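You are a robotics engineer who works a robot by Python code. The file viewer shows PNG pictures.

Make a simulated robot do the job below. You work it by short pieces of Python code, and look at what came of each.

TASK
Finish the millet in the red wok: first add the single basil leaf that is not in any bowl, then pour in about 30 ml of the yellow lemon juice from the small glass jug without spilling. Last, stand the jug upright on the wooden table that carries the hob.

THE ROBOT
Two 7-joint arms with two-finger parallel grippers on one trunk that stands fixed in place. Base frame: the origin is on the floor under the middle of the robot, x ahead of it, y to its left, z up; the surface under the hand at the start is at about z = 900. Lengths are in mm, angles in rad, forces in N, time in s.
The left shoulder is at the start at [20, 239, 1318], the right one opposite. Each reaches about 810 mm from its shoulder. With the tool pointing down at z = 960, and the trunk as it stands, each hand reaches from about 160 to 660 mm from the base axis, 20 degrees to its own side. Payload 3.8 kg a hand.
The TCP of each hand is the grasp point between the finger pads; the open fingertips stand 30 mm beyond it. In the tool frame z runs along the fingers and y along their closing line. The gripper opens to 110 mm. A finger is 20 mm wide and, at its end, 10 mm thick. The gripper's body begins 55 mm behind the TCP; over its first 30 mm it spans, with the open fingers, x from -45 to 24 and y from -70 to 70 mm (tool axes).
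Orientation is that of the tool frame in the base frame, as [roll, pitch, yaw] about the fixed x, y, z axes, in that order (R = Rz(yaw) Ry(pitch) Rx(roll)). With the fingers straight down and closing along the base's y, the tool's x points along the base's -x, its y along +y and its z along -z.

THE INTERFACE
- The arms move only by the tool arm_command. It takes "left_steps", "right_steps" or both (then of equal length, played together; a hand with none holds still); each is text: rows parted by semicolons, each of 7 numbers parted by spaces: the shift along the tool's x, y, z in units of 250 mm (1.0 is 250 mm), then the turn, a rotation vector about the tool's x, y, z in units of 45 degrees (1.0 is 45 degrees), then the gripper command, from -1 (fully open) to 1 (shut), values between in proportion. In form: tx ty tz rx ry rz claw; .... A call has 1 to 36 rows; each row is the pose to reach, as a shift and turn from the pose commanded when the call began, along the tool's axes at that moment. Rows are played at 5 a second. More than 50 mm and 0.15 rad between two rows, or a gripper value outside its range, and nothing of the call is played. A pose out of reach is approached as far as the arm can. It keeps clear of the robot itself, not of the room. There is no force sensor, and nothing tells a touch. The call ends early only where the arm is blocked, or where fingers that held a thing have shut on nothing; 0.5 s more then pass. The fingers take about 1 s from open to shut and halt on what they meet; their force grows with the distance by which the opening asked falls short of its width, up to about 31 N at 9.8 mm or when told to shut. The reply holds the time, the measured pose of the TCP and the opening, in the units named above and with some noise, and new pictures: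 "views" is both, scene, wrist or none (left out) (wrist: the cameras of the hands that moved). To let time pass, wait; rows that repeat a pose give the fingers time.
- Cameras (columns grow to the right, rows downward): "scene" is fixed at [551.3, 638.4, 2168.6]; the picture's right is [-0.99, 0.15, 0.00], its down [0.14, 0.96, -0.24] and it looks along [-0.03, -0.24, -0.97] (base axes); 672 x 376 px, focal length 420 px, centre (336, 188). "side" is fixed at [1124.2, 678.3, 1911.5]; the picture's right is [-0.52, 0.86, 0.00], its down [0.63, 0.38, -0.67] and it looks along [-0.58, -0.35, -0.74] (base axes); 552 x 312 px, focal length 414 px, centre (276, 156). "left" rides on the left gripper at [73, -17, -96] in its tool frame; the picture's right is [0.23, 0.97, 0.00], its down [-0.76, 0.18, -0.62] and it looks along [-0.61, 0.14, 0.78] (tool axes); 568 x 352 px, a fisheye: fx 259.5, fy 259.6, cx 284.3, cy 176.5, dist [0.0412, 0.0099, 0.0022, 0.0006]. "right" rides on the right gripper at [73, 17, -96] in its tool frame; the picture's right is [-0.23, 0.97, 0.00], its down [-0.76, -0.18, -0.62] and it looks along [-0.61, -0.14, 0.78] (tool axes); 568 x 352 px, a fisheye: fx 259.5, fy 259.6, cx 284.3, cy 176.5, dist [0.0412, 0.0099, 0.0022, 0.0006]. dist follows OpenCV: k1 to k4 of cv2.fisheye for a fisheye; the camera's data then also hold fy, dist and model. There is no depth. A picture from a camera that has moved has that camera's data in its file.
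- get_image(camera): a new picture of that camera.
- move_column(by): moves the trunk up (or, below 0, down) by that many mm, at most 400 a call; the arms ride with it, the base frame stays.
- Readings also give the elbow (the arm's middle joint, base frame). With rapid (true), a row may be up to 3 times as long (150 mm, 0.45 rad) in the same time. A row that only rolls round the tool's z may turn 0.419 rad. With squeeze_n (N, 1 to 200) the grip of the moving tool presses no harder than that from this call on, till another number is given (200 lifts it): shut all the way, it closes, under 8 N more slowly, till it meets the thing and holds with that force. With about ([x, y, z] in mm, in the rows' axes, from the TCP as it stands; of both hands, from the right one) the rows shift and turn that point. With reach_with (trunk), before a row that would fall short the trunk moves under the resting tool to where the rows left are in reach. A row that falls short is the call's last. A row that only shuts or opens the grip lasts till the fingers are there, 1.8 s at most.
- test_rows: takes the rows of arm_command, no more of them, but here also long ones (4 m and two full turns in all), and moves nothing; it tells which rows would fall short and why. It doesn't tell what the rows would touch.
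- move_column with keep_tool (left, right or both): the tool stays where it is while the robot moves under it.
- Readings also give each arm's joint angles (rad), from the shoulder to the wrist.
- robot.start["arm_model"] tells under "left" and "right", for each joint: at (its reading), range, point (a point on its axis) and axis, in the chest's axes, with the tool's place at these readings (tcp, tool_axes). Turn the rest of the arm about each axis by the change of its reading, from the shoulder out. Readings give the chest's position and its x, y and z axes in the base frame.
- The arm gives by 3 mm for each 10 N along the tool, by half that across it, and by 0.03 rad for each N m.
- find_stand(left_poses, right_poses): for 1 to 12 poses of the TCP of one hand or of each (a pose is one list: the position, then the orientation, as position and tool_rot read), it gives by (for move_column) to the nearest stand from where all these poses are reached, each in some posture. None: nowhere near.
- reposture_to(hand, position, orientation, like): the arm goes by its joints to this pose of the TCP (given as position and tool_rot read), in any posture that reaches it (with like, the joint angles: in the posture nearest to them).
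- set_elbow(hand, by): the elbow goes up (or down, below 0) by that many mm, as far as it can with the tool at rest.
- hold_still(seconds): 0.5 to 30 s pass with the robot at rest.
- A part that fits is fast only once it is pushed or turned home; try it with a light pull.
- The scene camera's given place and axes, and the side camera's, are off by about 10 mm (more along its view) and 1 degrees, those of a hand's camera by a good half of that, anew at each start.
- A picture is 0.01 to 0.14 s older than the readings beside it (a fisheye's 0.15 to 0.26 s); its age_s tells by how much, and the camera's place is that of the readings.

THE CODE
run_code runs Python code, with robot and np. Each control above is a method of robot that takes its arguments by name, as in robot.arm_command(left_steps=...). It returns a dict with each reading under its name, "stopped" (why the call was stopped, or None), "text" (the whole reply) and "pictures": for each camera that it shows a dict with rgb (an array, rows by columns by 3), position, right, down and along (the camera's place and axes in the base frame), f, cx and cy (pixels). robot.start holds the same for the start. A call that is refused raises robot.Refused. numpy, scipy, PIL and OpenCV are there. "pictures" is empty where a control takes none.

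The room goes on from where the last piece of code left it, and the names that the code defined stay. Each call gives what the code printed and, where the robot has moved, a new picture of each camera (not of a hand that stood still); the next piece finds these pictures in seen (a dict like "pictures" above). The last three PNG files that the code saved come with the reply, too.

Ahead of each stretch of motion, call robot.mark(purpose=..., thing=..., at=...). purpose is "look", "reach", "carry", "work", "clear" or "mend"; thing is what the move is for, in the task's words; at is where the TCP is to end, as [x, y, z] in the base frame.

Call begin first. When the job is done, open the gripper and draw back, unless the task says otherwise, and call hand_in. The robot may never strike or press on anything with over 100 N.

Request:
begin()

```text
The code runs in /workdir/runs/start0.
t: 0.0
left_position: [374.6, 436.0, 1312.0]
left_tool_rot: [3.141, 0.0, -3.14]
left_gripper_width: 110.0
left_joint angles: [-0.255, 2.072, 0.438, 1.738, 2.072, -1.623, 0.356]
left_elbow: [86.5, 517.8, 1473.3]
right_position: [421.3, 26.8, 1350.9]
right_tool_rot: [3.141, -0.001, 3.141]
right_gripper_width: 110.0
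right_joint angles: [1.859, 0.059, -1.241, 1.299, -1.368, 1.972, -1.813]
right_elbow: [328.2, -227.4, 1420.6]
trunk travel left (down, up): [-415.0, 155.0]
chest position: [1.3, -1.1, 1318.4]
chest axes: [[1.0, 0.0004, 0.0], [-0.0004, 1.0, 0.0], [0.0, 0.0, 1.0]]
at 0 s; pictures: scene, right, left, side
```

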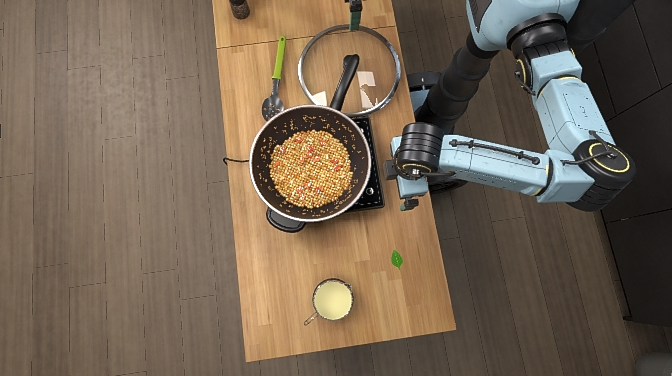

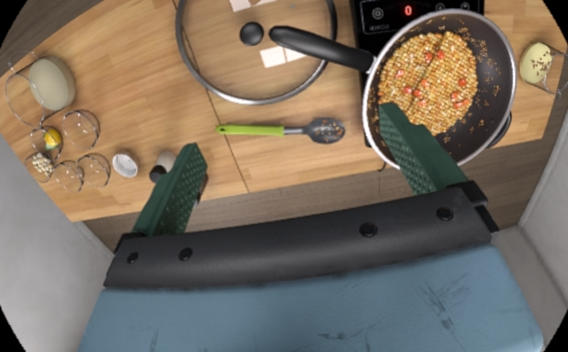

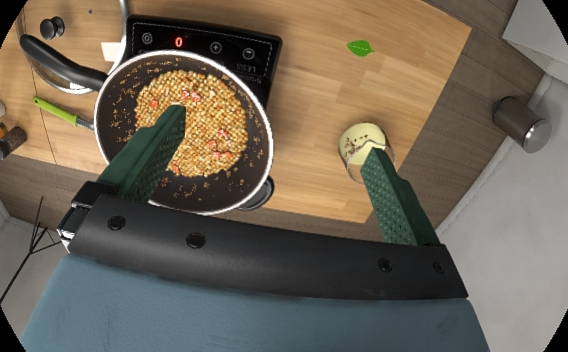

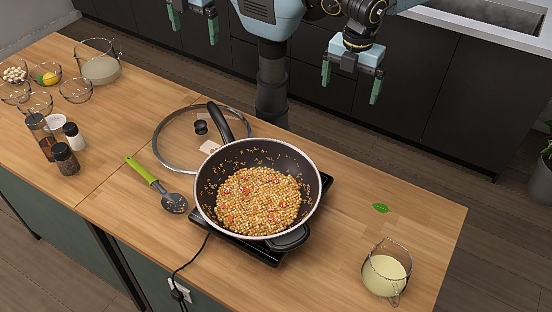

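```python
import cv2, json
from PIL import Image
S=robot.start
print(S.keys())
print(S['arm_model'])
for k,p in S['pictures'].items():
    print(k,{a:b for a,b in p.items() if a!='rgb'})
def crop(p,x0,y0,x1,y1,s,name):
    im=p['rgb'] if isinstance(p,dict) else p
    c=cv2.resize(im[y0:y1,x0:x1],None,fx=s,fy=s,interpolation=cv2.INTER_CUBIC)
    Image.fromarray(np.clip(c,0,255).astype(np.uint8)).save(name)
P=S['pictures']
crop(P['scene'],290,235,420,340,8,'a.png')
crop(P['side'],340,190,440,312,8,'b.png')
crop(P['left'],310,20,430,200,6,'c.png')
```

```text
dict_keys(['stopped', 'text', 't', 'left_position', 'left_tool_rot', 'left_gripper_width', 'left_joint angles', 'left_elbow', 'right_position', 'right_tool_rot', 'right_gripper_width', 'right_joint angles', 'right_elbow', 'trunk travel left (down, up)', 'chest position', 'chest axes', 'pictures', 'arm_model'])
{'left': {'at': [-0.25429, 2.07171, 0.43808, 1.73835, 2.07223, -1.62368, 0.35605], 'range': [[-1.15192, 2.96706], [-0.40143, 2.56563], [-2.56563, 2.56563], [0.03491, 2.51327], [-2.86234, 2.86234], [-2.00713, 2.00713], [-3.00197, 3.00197]], 'point': [[20.0, 169.8, 0.0], [20.0, 238.8, 0.0], [31.7, 323.7, 44.9], [87.6, 515.6, 153.7], [185.1, 507.1, 173.0], [374.6, 436.9, 183.7], [374.6, 436.9, 128.7]], 'axis': [[0.0, -1.0, 0.0], [0.9679, 0.0, -0.2515], [-0.1208, -0.8772, -0.4647], [0.2108, 0.4348, -0.8755], [-0.9363, 0.3471, -0.0531], [-0.3476, -0.9376, -0.0003], [-0.0003, -0.0001, 1.0]], 'slides': [False, False, False, False, False, False, False], 'tcp': [374.6, 436.9, -6.3], 'tool_axes': [[-1.0, -0.0011, -0.0003], [-0.0011, 1.0, 0.0001], [0.0003, 0.0001, -1.0]]}, 'right': {'at': [1.85808, 0.06004, -1.24006, 1.29887, -1.36921, 1.97292, -1.8134], 'range': [[-1.15192, 2.96706], [-0.40143, 2.56563], [-2.56563, 2.56563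], [0.03491, 2.51327], [-2.86234, 2.86234], [-2.00713, 2.00713], [-3.00197, 3.00197]], 'point': [[20.0, -169.8, 0.0], [20.0, -238.8, 0.0], [112.6, -244.6, 27.4], [327.5, -230.2, 100.9], [376.1, -154.3, 143.6], [420.8, 26.4, 222.8], [420.8, 26.4, 167.8]], 'axis': [[0.0, -1.0, 0.0], [0.2834, 0.0, -0.959], [0.9573, -0.0599, 0.2829], [-0.2867, -0.3241, 0.9015], [0.2208, 0.8933, 0.3914], [-0.9708, 0.2401, -0.0002], [0.0002, 0.0, -1.0]], 'slides': [False, False, False, False, False, False, False], 'tcp': [420.9, 26.4, 32.8], 'tool_axes': [[-1.0, -0.0002, -0.0002], [-0.0002, 1.0, 0.0], [0.0002, 0.0, -1.0]]}}
scene {'position': array([ 551.3,  638.4, 2168.6]), 'right': array([-0.9893,  0.1459,  0.    ]), 'down': array([ 0.1417,  0.9608, -0.2385]), 'along': array([-0.0348, -0.2359, -0.9711]), 'f': 419.5, 'cx': 336.0, 'cy': 188.0, 'age_s': 0.079}
right {'position': array([ 348. ,   42.9, 1448.3]), 'right': array([ 0.2274,  0.9738, -0.001 ]), 'down': array([ 0.7616, -0.1772,  0.6234]), 'along': array([ 0.6069, -0.1425, -0.7819]), 'f': 259.5, 'cx': 284.3, 'cy': 176.5, 'fy': 259.6, 'dist': array([0.0412, 0.0099, 0.0022, 0.0006]), 'model': 'fisheye', 'age_s': 0.17}
left {'position': array([ 301. ,  421. , 1408.5]), 'right': array([-2.280e-01,  9.737e-01,  2.000e-04]), 'down': array([0.7615, 0.1781, 0.6232]), 'along': array([ 0.6068,  0.1421, -0.782 ]), 'f': 259.5, 'cx': 284.3, 'cy': 176.5, 'fy': 259.6, 'dist': array([0.0412, 0.0099, 0.0022, 0.0006]), 'model': 'fisheye', 'age_s': 0.262}
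side {'position': array([1124.2,  678.3, 1911.5]), 'right': array([-0.5161,  0.8565,  0.    ]), 'down': array([ 0.6348,  0.3825, -0.6714]), 'along': array([-0.5751, -0.3465, -0.7411]), 'f': 414.1, 'cx': 276.0, 'cy': 156.0, 'age_s': 0.074}
at 0 s; pictures: a.png, b.png, c.png
```

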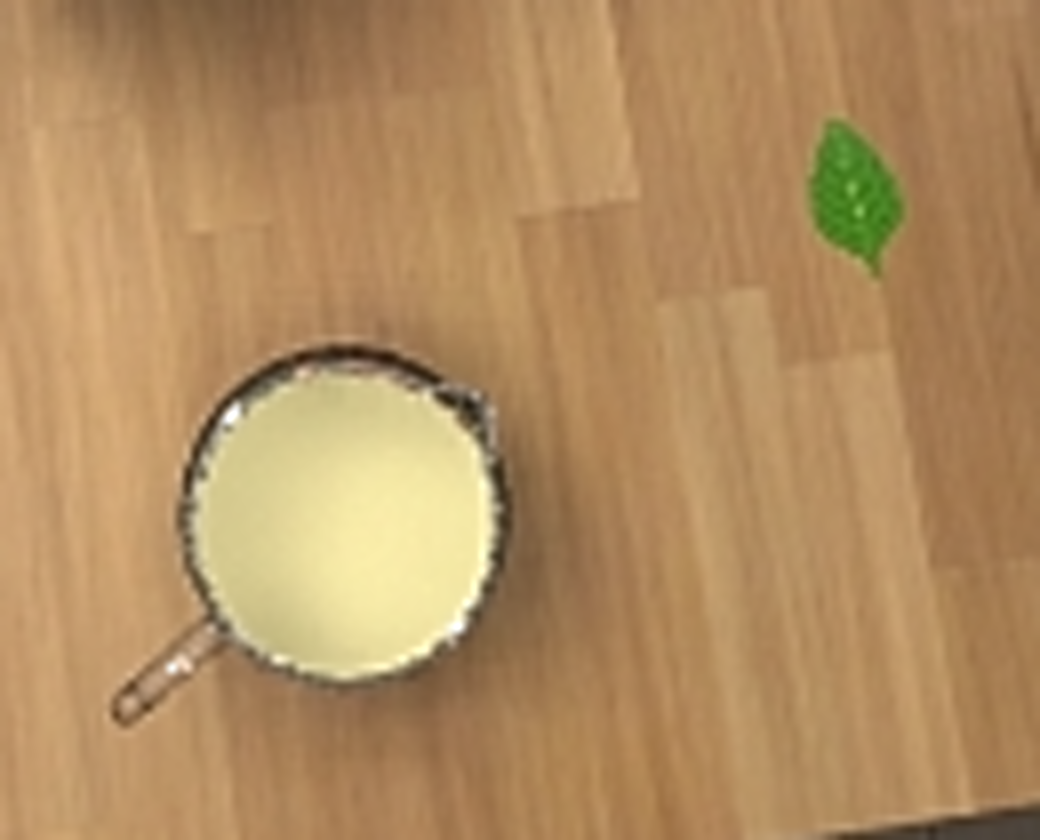

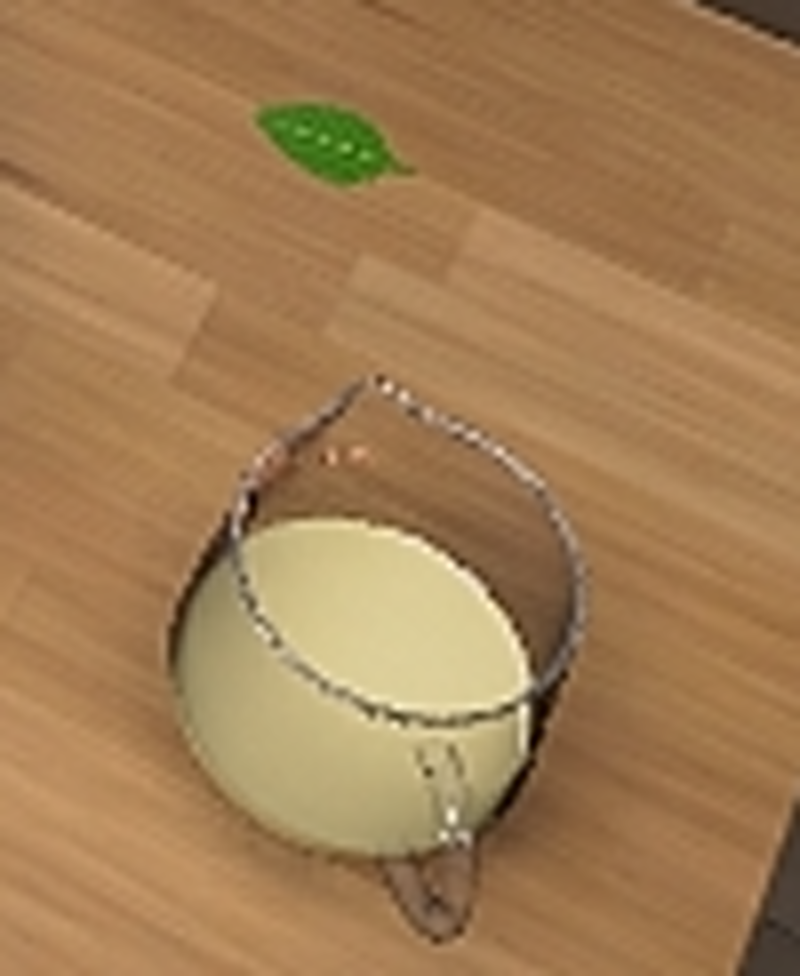

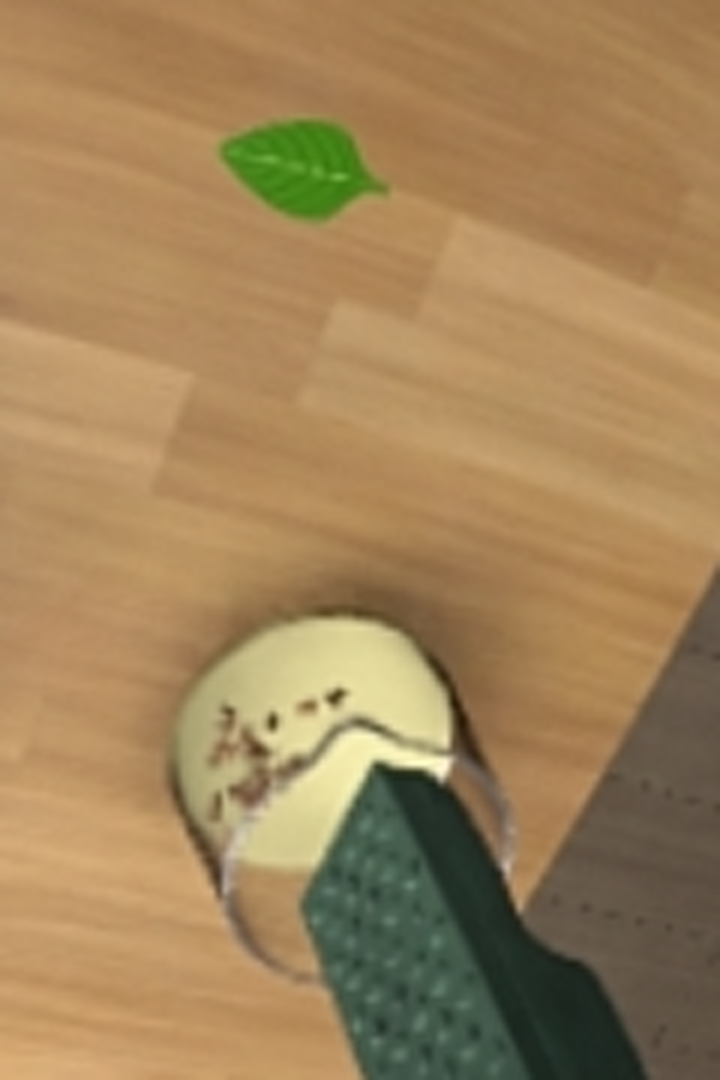

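```python
from scipy.spatial.transform import Rotation as Rot
from scipy.optimize import least_squares
def ray(p,u,v):
    x=(u-p['cx'])/p['f']; y=(v-p['cy'])/p.get('fy',p['f'])
    if p.get('model')=='fisheye':
        td=np.hypot(x,y); th=td; k=p['dist']
        for _ in range(20):
            th=td/(1+k[0]*th**2+k[1]*th**4+k[2]*th**6+k[3]*th**8)
        s=np.sin(th)/max(td,1e-9); d=np.array([x*s,y*s,np.cos(th)])
    else: d=np.array([x,y,1.])
    w=d[0]*p['right']+d[1]*p['down']+d[2]*p['along']
    return w/np.linalg.norm(w)
def proj(p,X):
    X=np.atleast_2d(X)-p['position']
    x=X@p['right'];y=X@p['down'];z=X@p['along']
    if p.get('model')=='fisheye':
        r=np.hypot(x,y); th=np.arctan2(r,z);k=p['dist']
        td=th*(1+k[0]*th**2+k[1]*th**4+k[2]*th**6+k[3]*th**8)
        return np.c_[p['cx']+p['f']*td*x/r,p['cy']+p['fy']*td*y/r]
    return np.c_[p['cx']+p['f']*x/z,p['cy']+p['f']*y/z]
def onz(p,u,v,z):
    d=ray(p,u,v); return p['position']+d*(z-p['position'][2])/d[2]
def tri(obs):
    A=np.zeros((3,3));b=np.zeros(3)
    for p,u,v in obs:
        d=ray(p,u,v);M=np.eye(3)-np.outer(d,d);A+=M;b+=M@p['position']
    X=np.linalg.solve(A,b)
    return X,[np.round(proj(p,X)[0]-[u,v],1) for p,u,v in obs]
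def avg(cam,n=6):
    ims=[]
    for i in range(n):
        r=robot.get_image(camera=cam); p=r['pictures'][cam]; ims.append(p['rgb'].astype(np.float32))
    p=dict(p); p['rgb']=np.mean(ims,0); p['t']=r.get('t'); return p
A0={c:avg(c,4) for c in ['scene','side','left','right']}
print([A0[c]['t'] for c in A0])
crop(A0['scene'],200,0,480,376,4,'a.png')
crop(A0['side'],0,0,552,312,3,'b.png')
crop(A0['left'],0,0,568,260,3,'c.png')
```

```text
[None, None, None, None]
at 0 s; pictures: a.png, b.png, c.png
```

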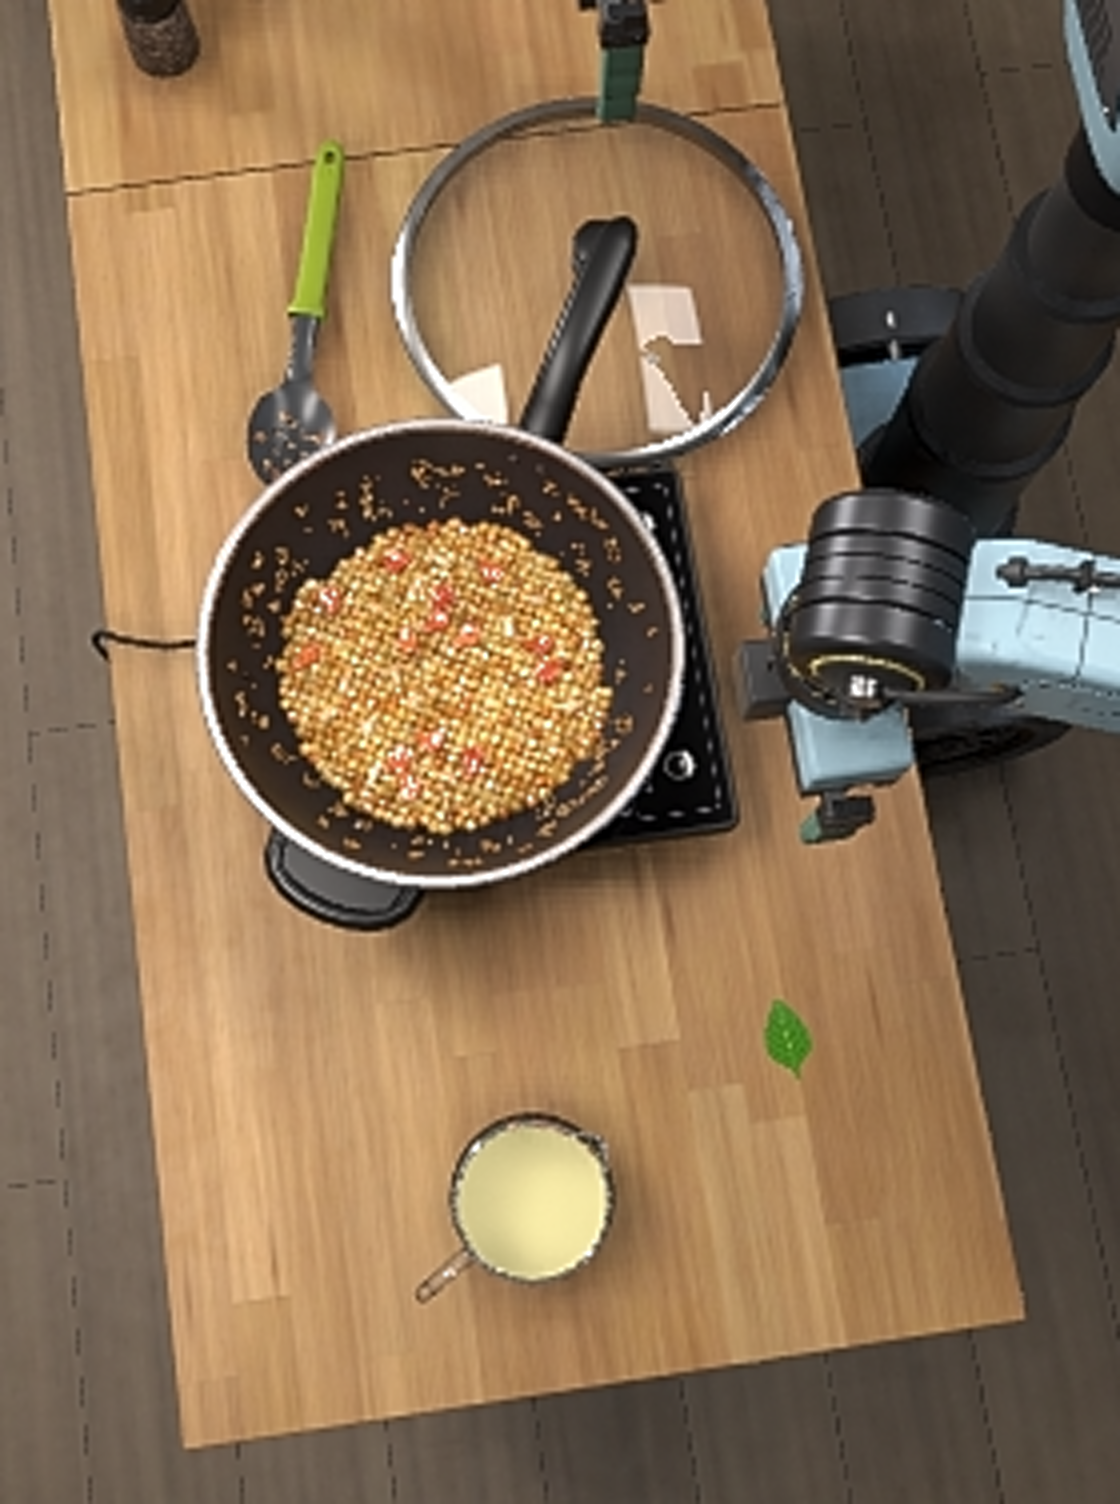

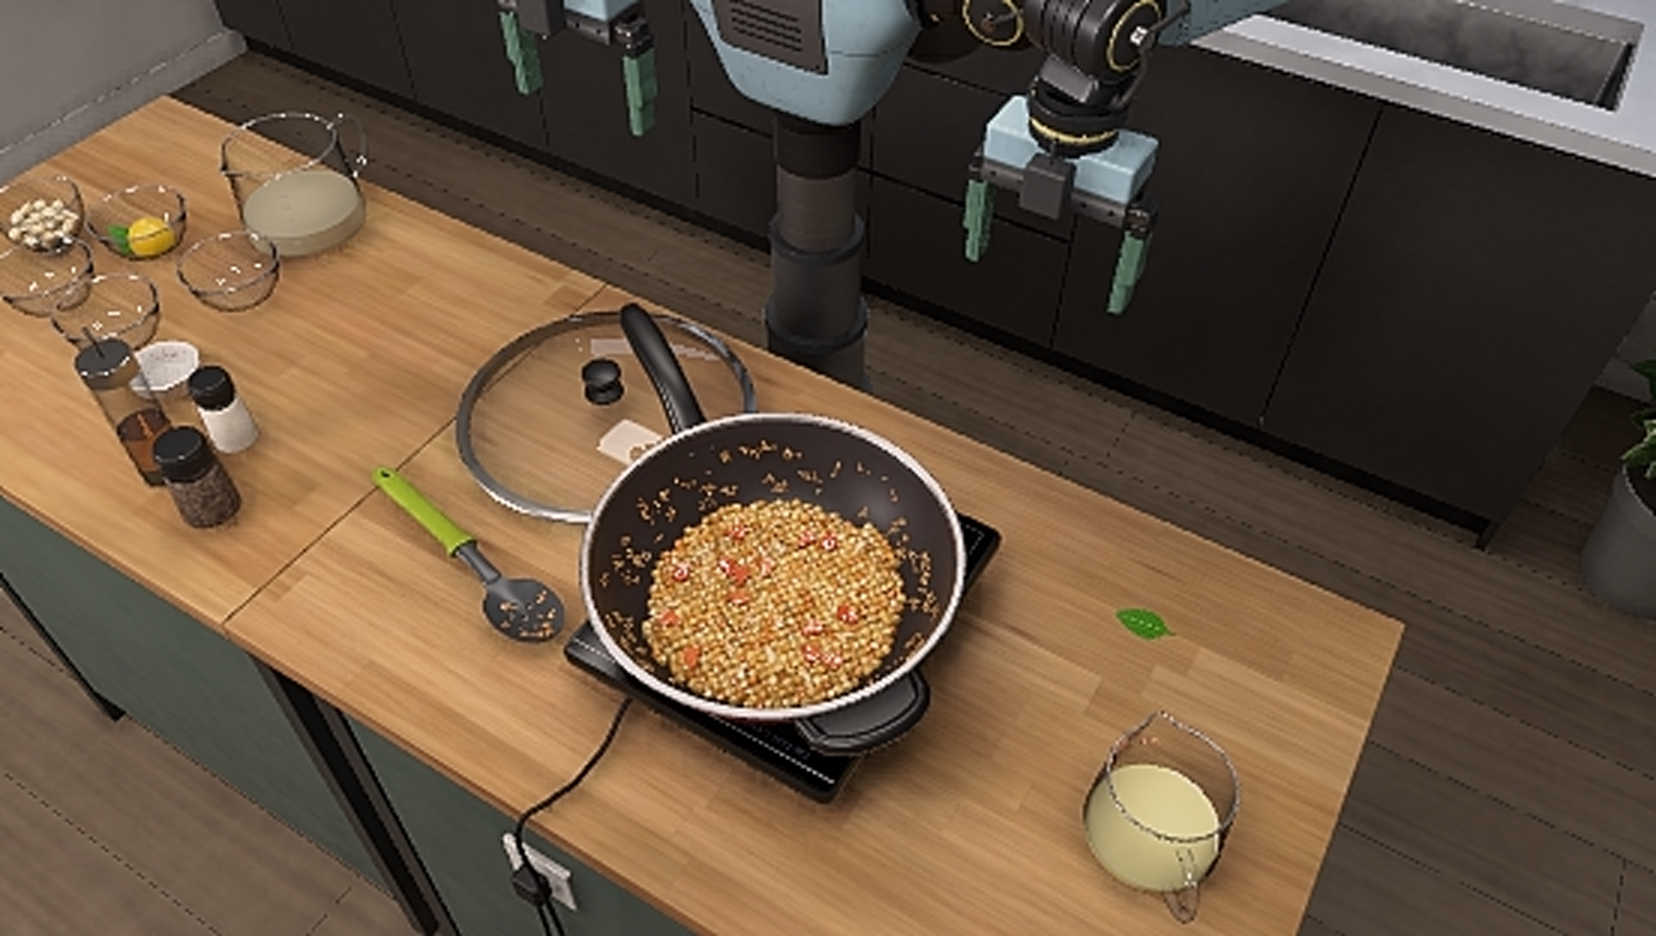

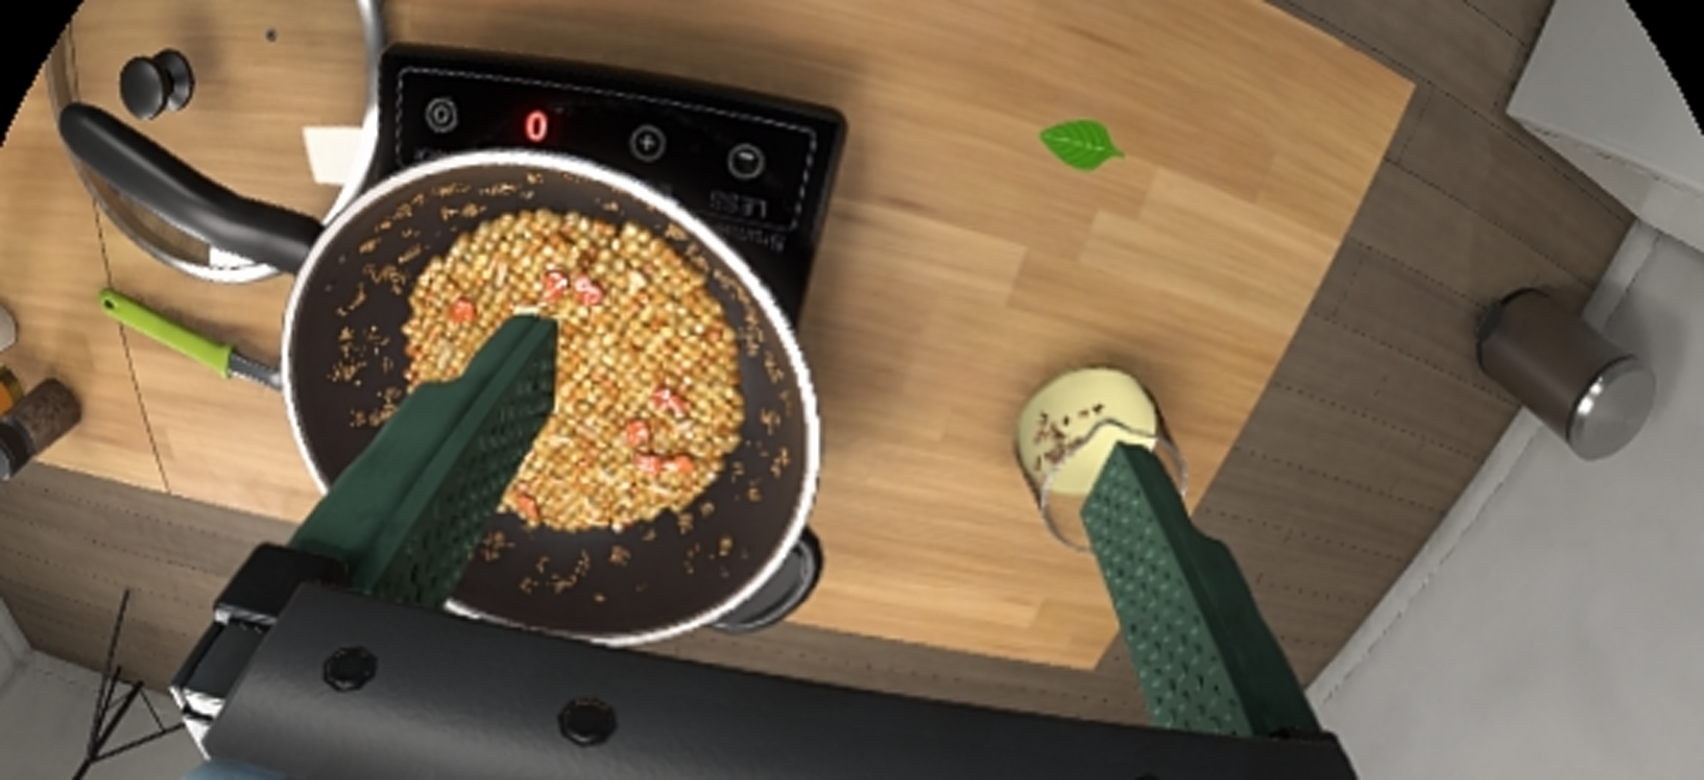

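```python
sc=lambda X,Y:(290+X/8,235+Y/8); si=lambda X,Y:(340+X/8,190+Y/8); le=lambda X,Y:(310+X/6,20+Y/6)
F={
'leaftip':{'scene':sc(830,118),'side':si(255,115),'left':le(219,152)},
'stem':{'scene':sc(879,280),'side':si(415,171),'left':le(389,190)},
'tc1':{'scene':(200+1025/4,1318/4),'side':(1404/3,625/3),'left':(1414/3,85/3)},
'tc2':{'scene':(200+185/4,1449/4),'left':(1095/3,668/3)},
'p1':{'scene':sc(640,198),'side':si(217,288),'left':le(194,375)},
'p2':{'scene':sc(517,218),'side':si(172,383),'left':le(153,492)},
'p3':{'scene':sc(765,289),'side':si(360,256),'left':le(336,299)},
'p4':{'scene':sc(890,351),'side':si(482,205),'left':le(459,215)},
'hole':{'scene':(200+329/4,157/4),'side':(385/3,476/3),'left':(109/3,299/3)},
'seamf':{'scene':(200+68/4,195/4),'side':(223/3,622/3),'left':(168/3,492/3)},
'seamn':{'scene':(200+781/4,103/4),'side':(606/3,286/3)},
'spout':{'scene':sc(487,395),'side':si(374,377),'left':le(352,718)},
}
for k,o in F.items():
    X,e=tri([(A0[c],*uv) for c,uv in o.items()]);print(k,X.round(1),e)
crop(A0['right'],180,0,568,220,4,'a.png')
crop(A0['side'],150,0,400,120,6,'b.png')
crop(A0['scene'],380,120,460,220,10,'c.png')
```

```text
leaftip [359.8 550.2 903.8] [array([1.3, 1.7]), array([-0. , -0.5]), array([-3. ,  1.1])]
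stem [353.3 610.  903.9] [array([0.9, 1.2]), array([-0.1, -0.4]), array([-2. ,  0.7])]
tc1 [225.9 797.7 902.8] [array([0.1, 1.1]), array([-0.4, -0.6]), array([-0.8, -0. ])]
tc2 [830.6 800.1 887.4] [array([1.1, 1.2]), array([-1.4,  0.5])]
p1 [434.8 567.9 899.8] [array([1.1, 1.4]), array([ 0.2, -0.3]), array([-2.7,  0.9])]
p2 [480.3 568.7 899.5] [array([1.5, 1.4]), array([-0.2, -0.1]), array([-2.3,  1.1])]
p3 [395.  606.8 899.4] [array([0.9, 1.1]), array([ 0.3, -0.4]), array([-2.4,  0.7])]
p4 [353.8 636.1 903. ] [array([0.9, 1.3]), array([-0. , -0.5]), array([-2.2,  0.8])]
hole [ 602.5 -209.9  891.4] [array([2.9, 2. ]), array([-1.6,  1.6]), array([-2.7,  1.6])]
seamf [ 827.3 -209.2  888.8] [array([2.9, 1.7]), array([-1.6,  1.8]), array([-2. ,  1.4])]
seamn [ 220.6 -199.5  904.1] [array([0.6, 1.6]), array([-1.3, -0.8])]
spout [504.2 631.4 990.8] [array([1.8, 1.5]), array([-0.9, -0. ]), array([-1.7,  1.3])]
at 0 s; pictures: a.png, b.png, c.png
```

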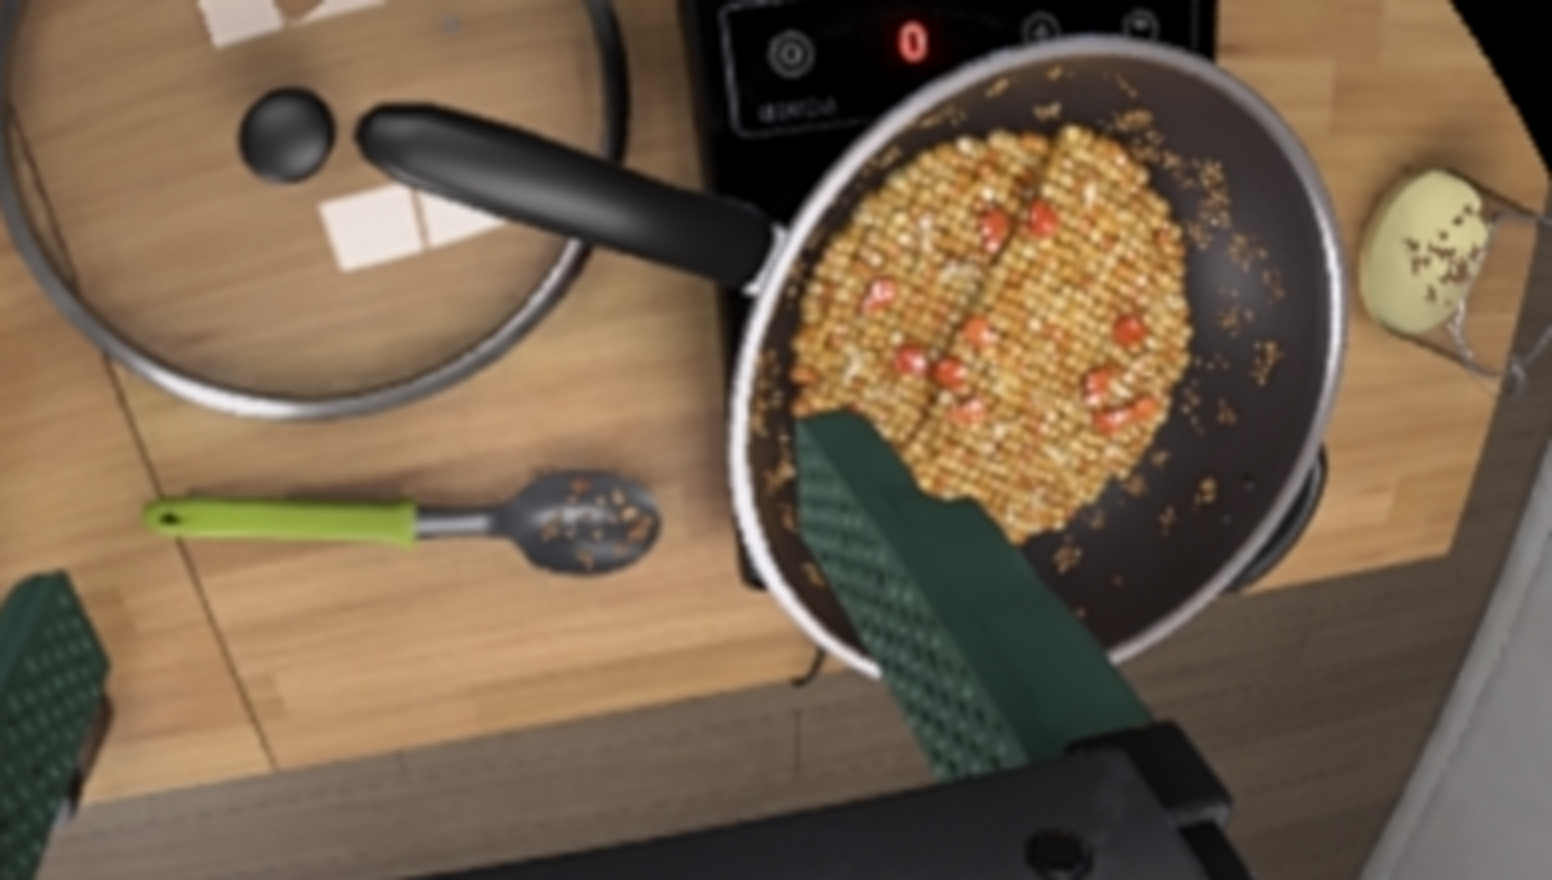

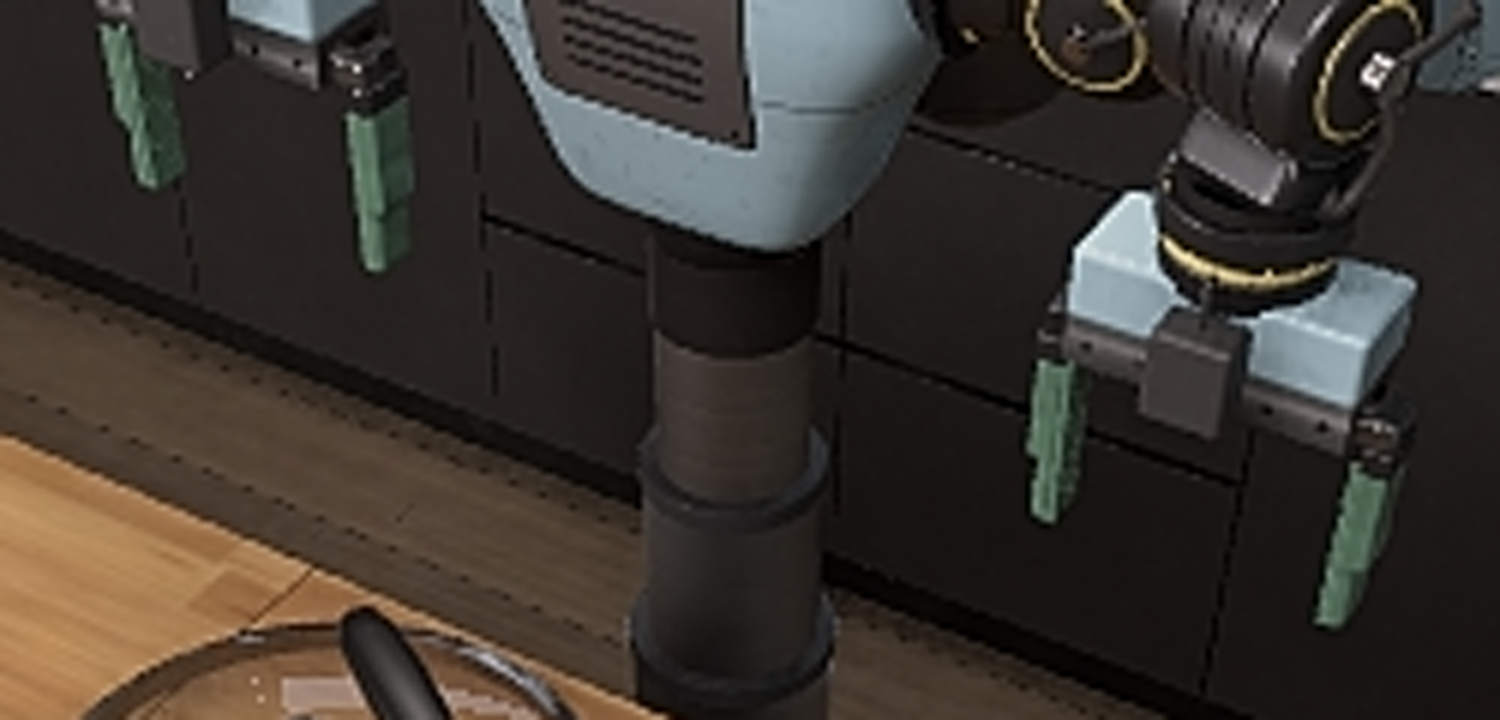

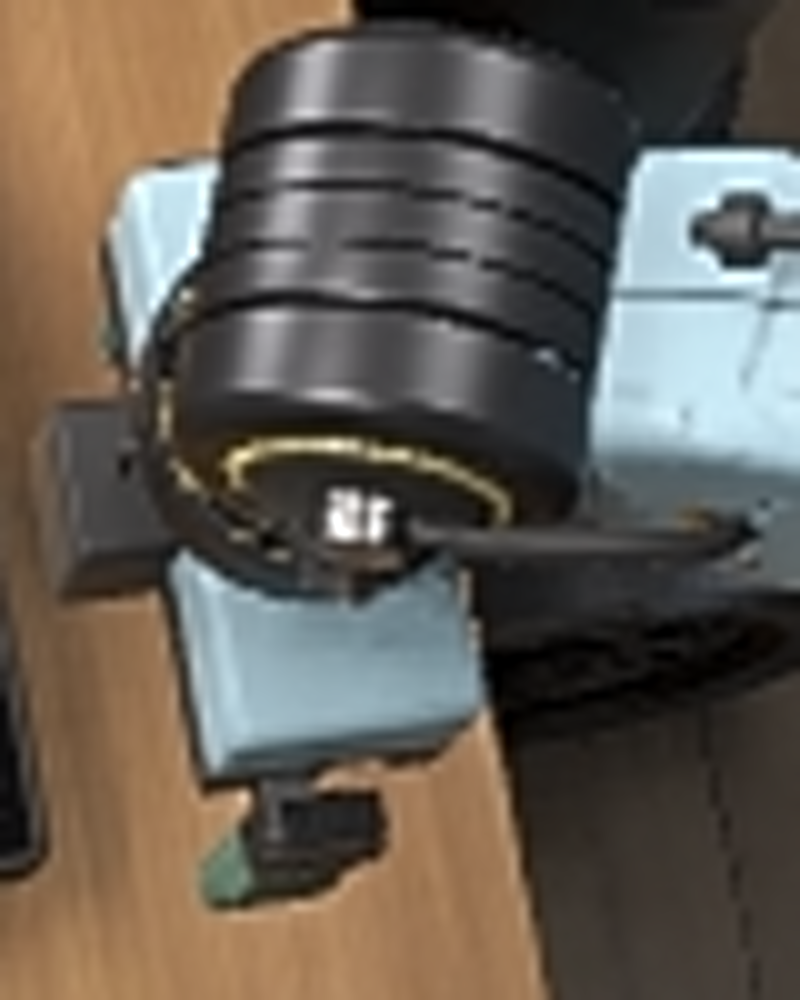

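```python
ri=lambda X,Y:(180+X/4,Y/4)
F['hole']['right']=ri(170,518);F['seamf']['right']=ri(274,769);F['tc2']['right']=ri(1447,553)
F['zero']={'left':(537/3,127/3),'right':ri(913,43)}
F['pw']={'left':(442/3,116/3),'right':ri(790,53)}
F['minus']={'left':(745/3,161/3),'right':ri(1139,27),'scene':(200+679/4,765/4)}
F['t1']={'left':(461/3,311/3),'right':ri(880,294),'scene':(200+490/4,572/4),'side':(735/3,533/3)}
F['t2']={'left':(668/3,402/3),'right':ri(1128,329),'scene':(200+474/4,762/4),'side':(846/3,613/3)}
F['t3']={'left':(587/3,291/3),'right':ri(1042,220),'scene':(200+548/4,672/4),'side':(827/3,542/3)}
ontab=['tc1','tc2','p1','p2','p3','p4','seamf','seamn']
known=[('side',[374.6+3,436-60,1282],(150+1045/6,521/6)),('side',[374.6+3,436+60,1282],(150+1329/6,629/6)),
('side',[421.3+3,26.8-60,1321],(150+152/6,188/6)),('side',[421.3+3,26.8+60,1321],(150+375/6,270/6)),
('scene',[421.3,26.8+63,1321],(200+616/4,121/4)),('scene',[374.6+3,436+63,1282],(380+215/10,120+900/10))]
for c,X,uv in known: print(c,proj(A0[c],X)[0]-uv)
def adj(p,d):
    q=dict(p);R=Rot.from_rotvec(d[3:]).as_matrix()
    q['position']=p['position']+d[:3]
    for k in['right','down','along']:q[k]=R@p[k]
    return q
cams=['scene','side','left','right'];names=list(F)
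X0=np.array([tri([(A0[c],*uv) for c,uv in F[k].items()])[0] for k in names])
def res(x):
    D=x[:24].reshape(4,6);zt=x[24];X=x[25:].reshape(-1,3)
    C={c:adj(A0[c],D[i]) for i,c in enumerate(cams)};r=[]
    for i,k in enumerate(names):
        for c,uv in F[k].items(): r+=list((proj(C[c],X[i])[0]-uv)/0.5)
        if k in ontab:r.append((X[i,2]-zt)/0.5)
    for c,Xk,uv in known:r+=list((proj(C[c],Xk)[0]-uv)/1.2)
    for i in range(4):
        s=1 if i<2 else .55
        r+=list(D[i,:3]/(7*s))+list(D[i,3:]/(0.011*s))
    r.append((zt-900)/8)
    return np.array(r)
sol=least_squares(res,np.r_[np.zeros(24),900,X0.ravel()],x_scale='jac')
D=sol.x[:24].reshape(4,6);print(D.round(4),sol.x[24],sol.cost)
cov=np.linalg.inv(sol.jac.T@sol.jac);print(np.sqrt(np.diag(cov))[24:31])
for k,X in zip(names,sol.x[25:].reshape(-1,3)):print(k,X.round(1))
C0={c:adj(A0[c],D[i]) for i,c in enumerate(cams)}
for c,X,uv in known: print(c,proj(C0[c],X)[0]-uv)
```

```text
side [4.14227315 0.08711631]
side [ 3.45487184 -1.08924585]
side [6.09130822 2.72938326]
side [5.88688714 2.39848726]
scene [3.28888978 7.24382535]
scene [5.12454704 2.66230619]
[[-4.0439e+00 -9.3222e+00 -9.6335e+00  1.8700e-02  5.6000e-03 -2.4000e-03]
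 [-7.0283e+00 -2.0120e-01 -8.3078e+00  8.3000e-03  4.2000e-03 -2.3000e-03]
 [-3.9267e+00  6.6330e-01  4.6082e+00  3.8000e-03 -8.0000e-04  1.1300e-02]
 [-2.7047e+00 -2.2736e+00  9.4610e+00 -2.0000e-03 -1.2000e-03 -4.6000e-03]] 898.506217794577 29.772547298154
[3.40690232 2.45119042 2.02909207 3.96990147 2.54816748 2.19758303
 3.92180818]
leaftip [352.  560.7 900.5]
stem [345.4 620.4 900.5]
tc1 [215.5 809.5 898.5]
tc2 [817.6 808.3 898.5]
p1 [427.7 578.4 898.5]
p2 [473.1 579.3 898.6]
p3 [387.5 617.2 898.4]
p4 [345.5 647.1 898.6]
hole [ 595.7 -176.9  905.9]
seamf [ 814.6 -180.1  898.5]
seamn [ 213.1 -178.6  898.5]
spout [497.3 641.  991.2]
zero [402.6 261.3 960.3]
pw [402.  200.  960.6]
minus [401.1 386.1 962.6]
t1 [517.5 226.4 985.2]
t2 [549.7 366.8 993.7]
t3 [486.9 310.3 993.2]
side [ 0.02876305 -1.05425489]
side [-0.40753837 -1.8503986 ]
side [0.7191373  0.17264856]
side [0.86041169 0.19498573]
scene [-1.16913438  0.24754888]
scene [ 1.03797989 -1.08708126]
at 0 s; pictures: none, as the robot has not moved
```

```python
def circ(c,r,n=360,R=np.eye(3)):
    a=np.linspace(0,2*np.pi,n);return np.array(c)+(np.c_[r*np.cos(a),r*np.sin(a),0*a])@R.T
def fitcirc(obs,x0):
    def f(x):
        r=[]
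        for p,pts in obs:
            for u,v in pts:
                X=onz(p,u,v,x[2]);r.append(np.hypot(*(X[:2]-x[:2]))-x[3])
        return r
    s=least_squares(f,x0);return s.x.round(1),np.round(s.fun,1)
print(fitcirc([(C0['scene'],[(200+x/4,y/4) for x,y in[(197,660),(440,420),(686,650),(450,888),(270,828),(610,478)]]),
(C0['side'],[(x/3,y/3) for x,y in[(580,570),(770,412),(966,560),(770,720)]]),
(C0['left'],[(x/3,y/3) for x,y in[(281,360),(515,149),(821,440),(610,646)]])],[570,290,1040,165]))
print('rim',fitcirc([(C0['side'],[si(*q) for q in[(237,530),(250,610),(300,672),(370,710),(440,720),(530,697),(580,630),(575,555),(530,475)]]),
(C0['left'],[le(*q) for q in[(226,890),(245,945),(300,978),(512,840),(490,785),(235,850)]])],[545,680,991,48]))
crop(A0['scene'],300,270,365,335,16,'a.png')
crop(A0['side'],355,230,420,312,14,'b.png')
crop(A0['left'],330,112,405,192,14,'c.png')
```

```text
(array([ 559.6,  298.1, 1052.1,  167.8]), array([-0.7, -1.2,  0.2, -0.6,  1.8,  2. , -0.6,  1.1, -0.7,  1.2, -0.7,
       -0.5, -1.2,  0. ]))
rim (array([552.1, 674.1, 991.2,  51.9]), array([-0.9,  0.8,  0.8, -0. , -0.9,  0.1,  0.8, -0.2,  0.9,  0.3,  0.3,
       -0.7, -0.1, -0.8, -0.2]))
at 0 s; pictures: a.png, b.png, c.png
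```

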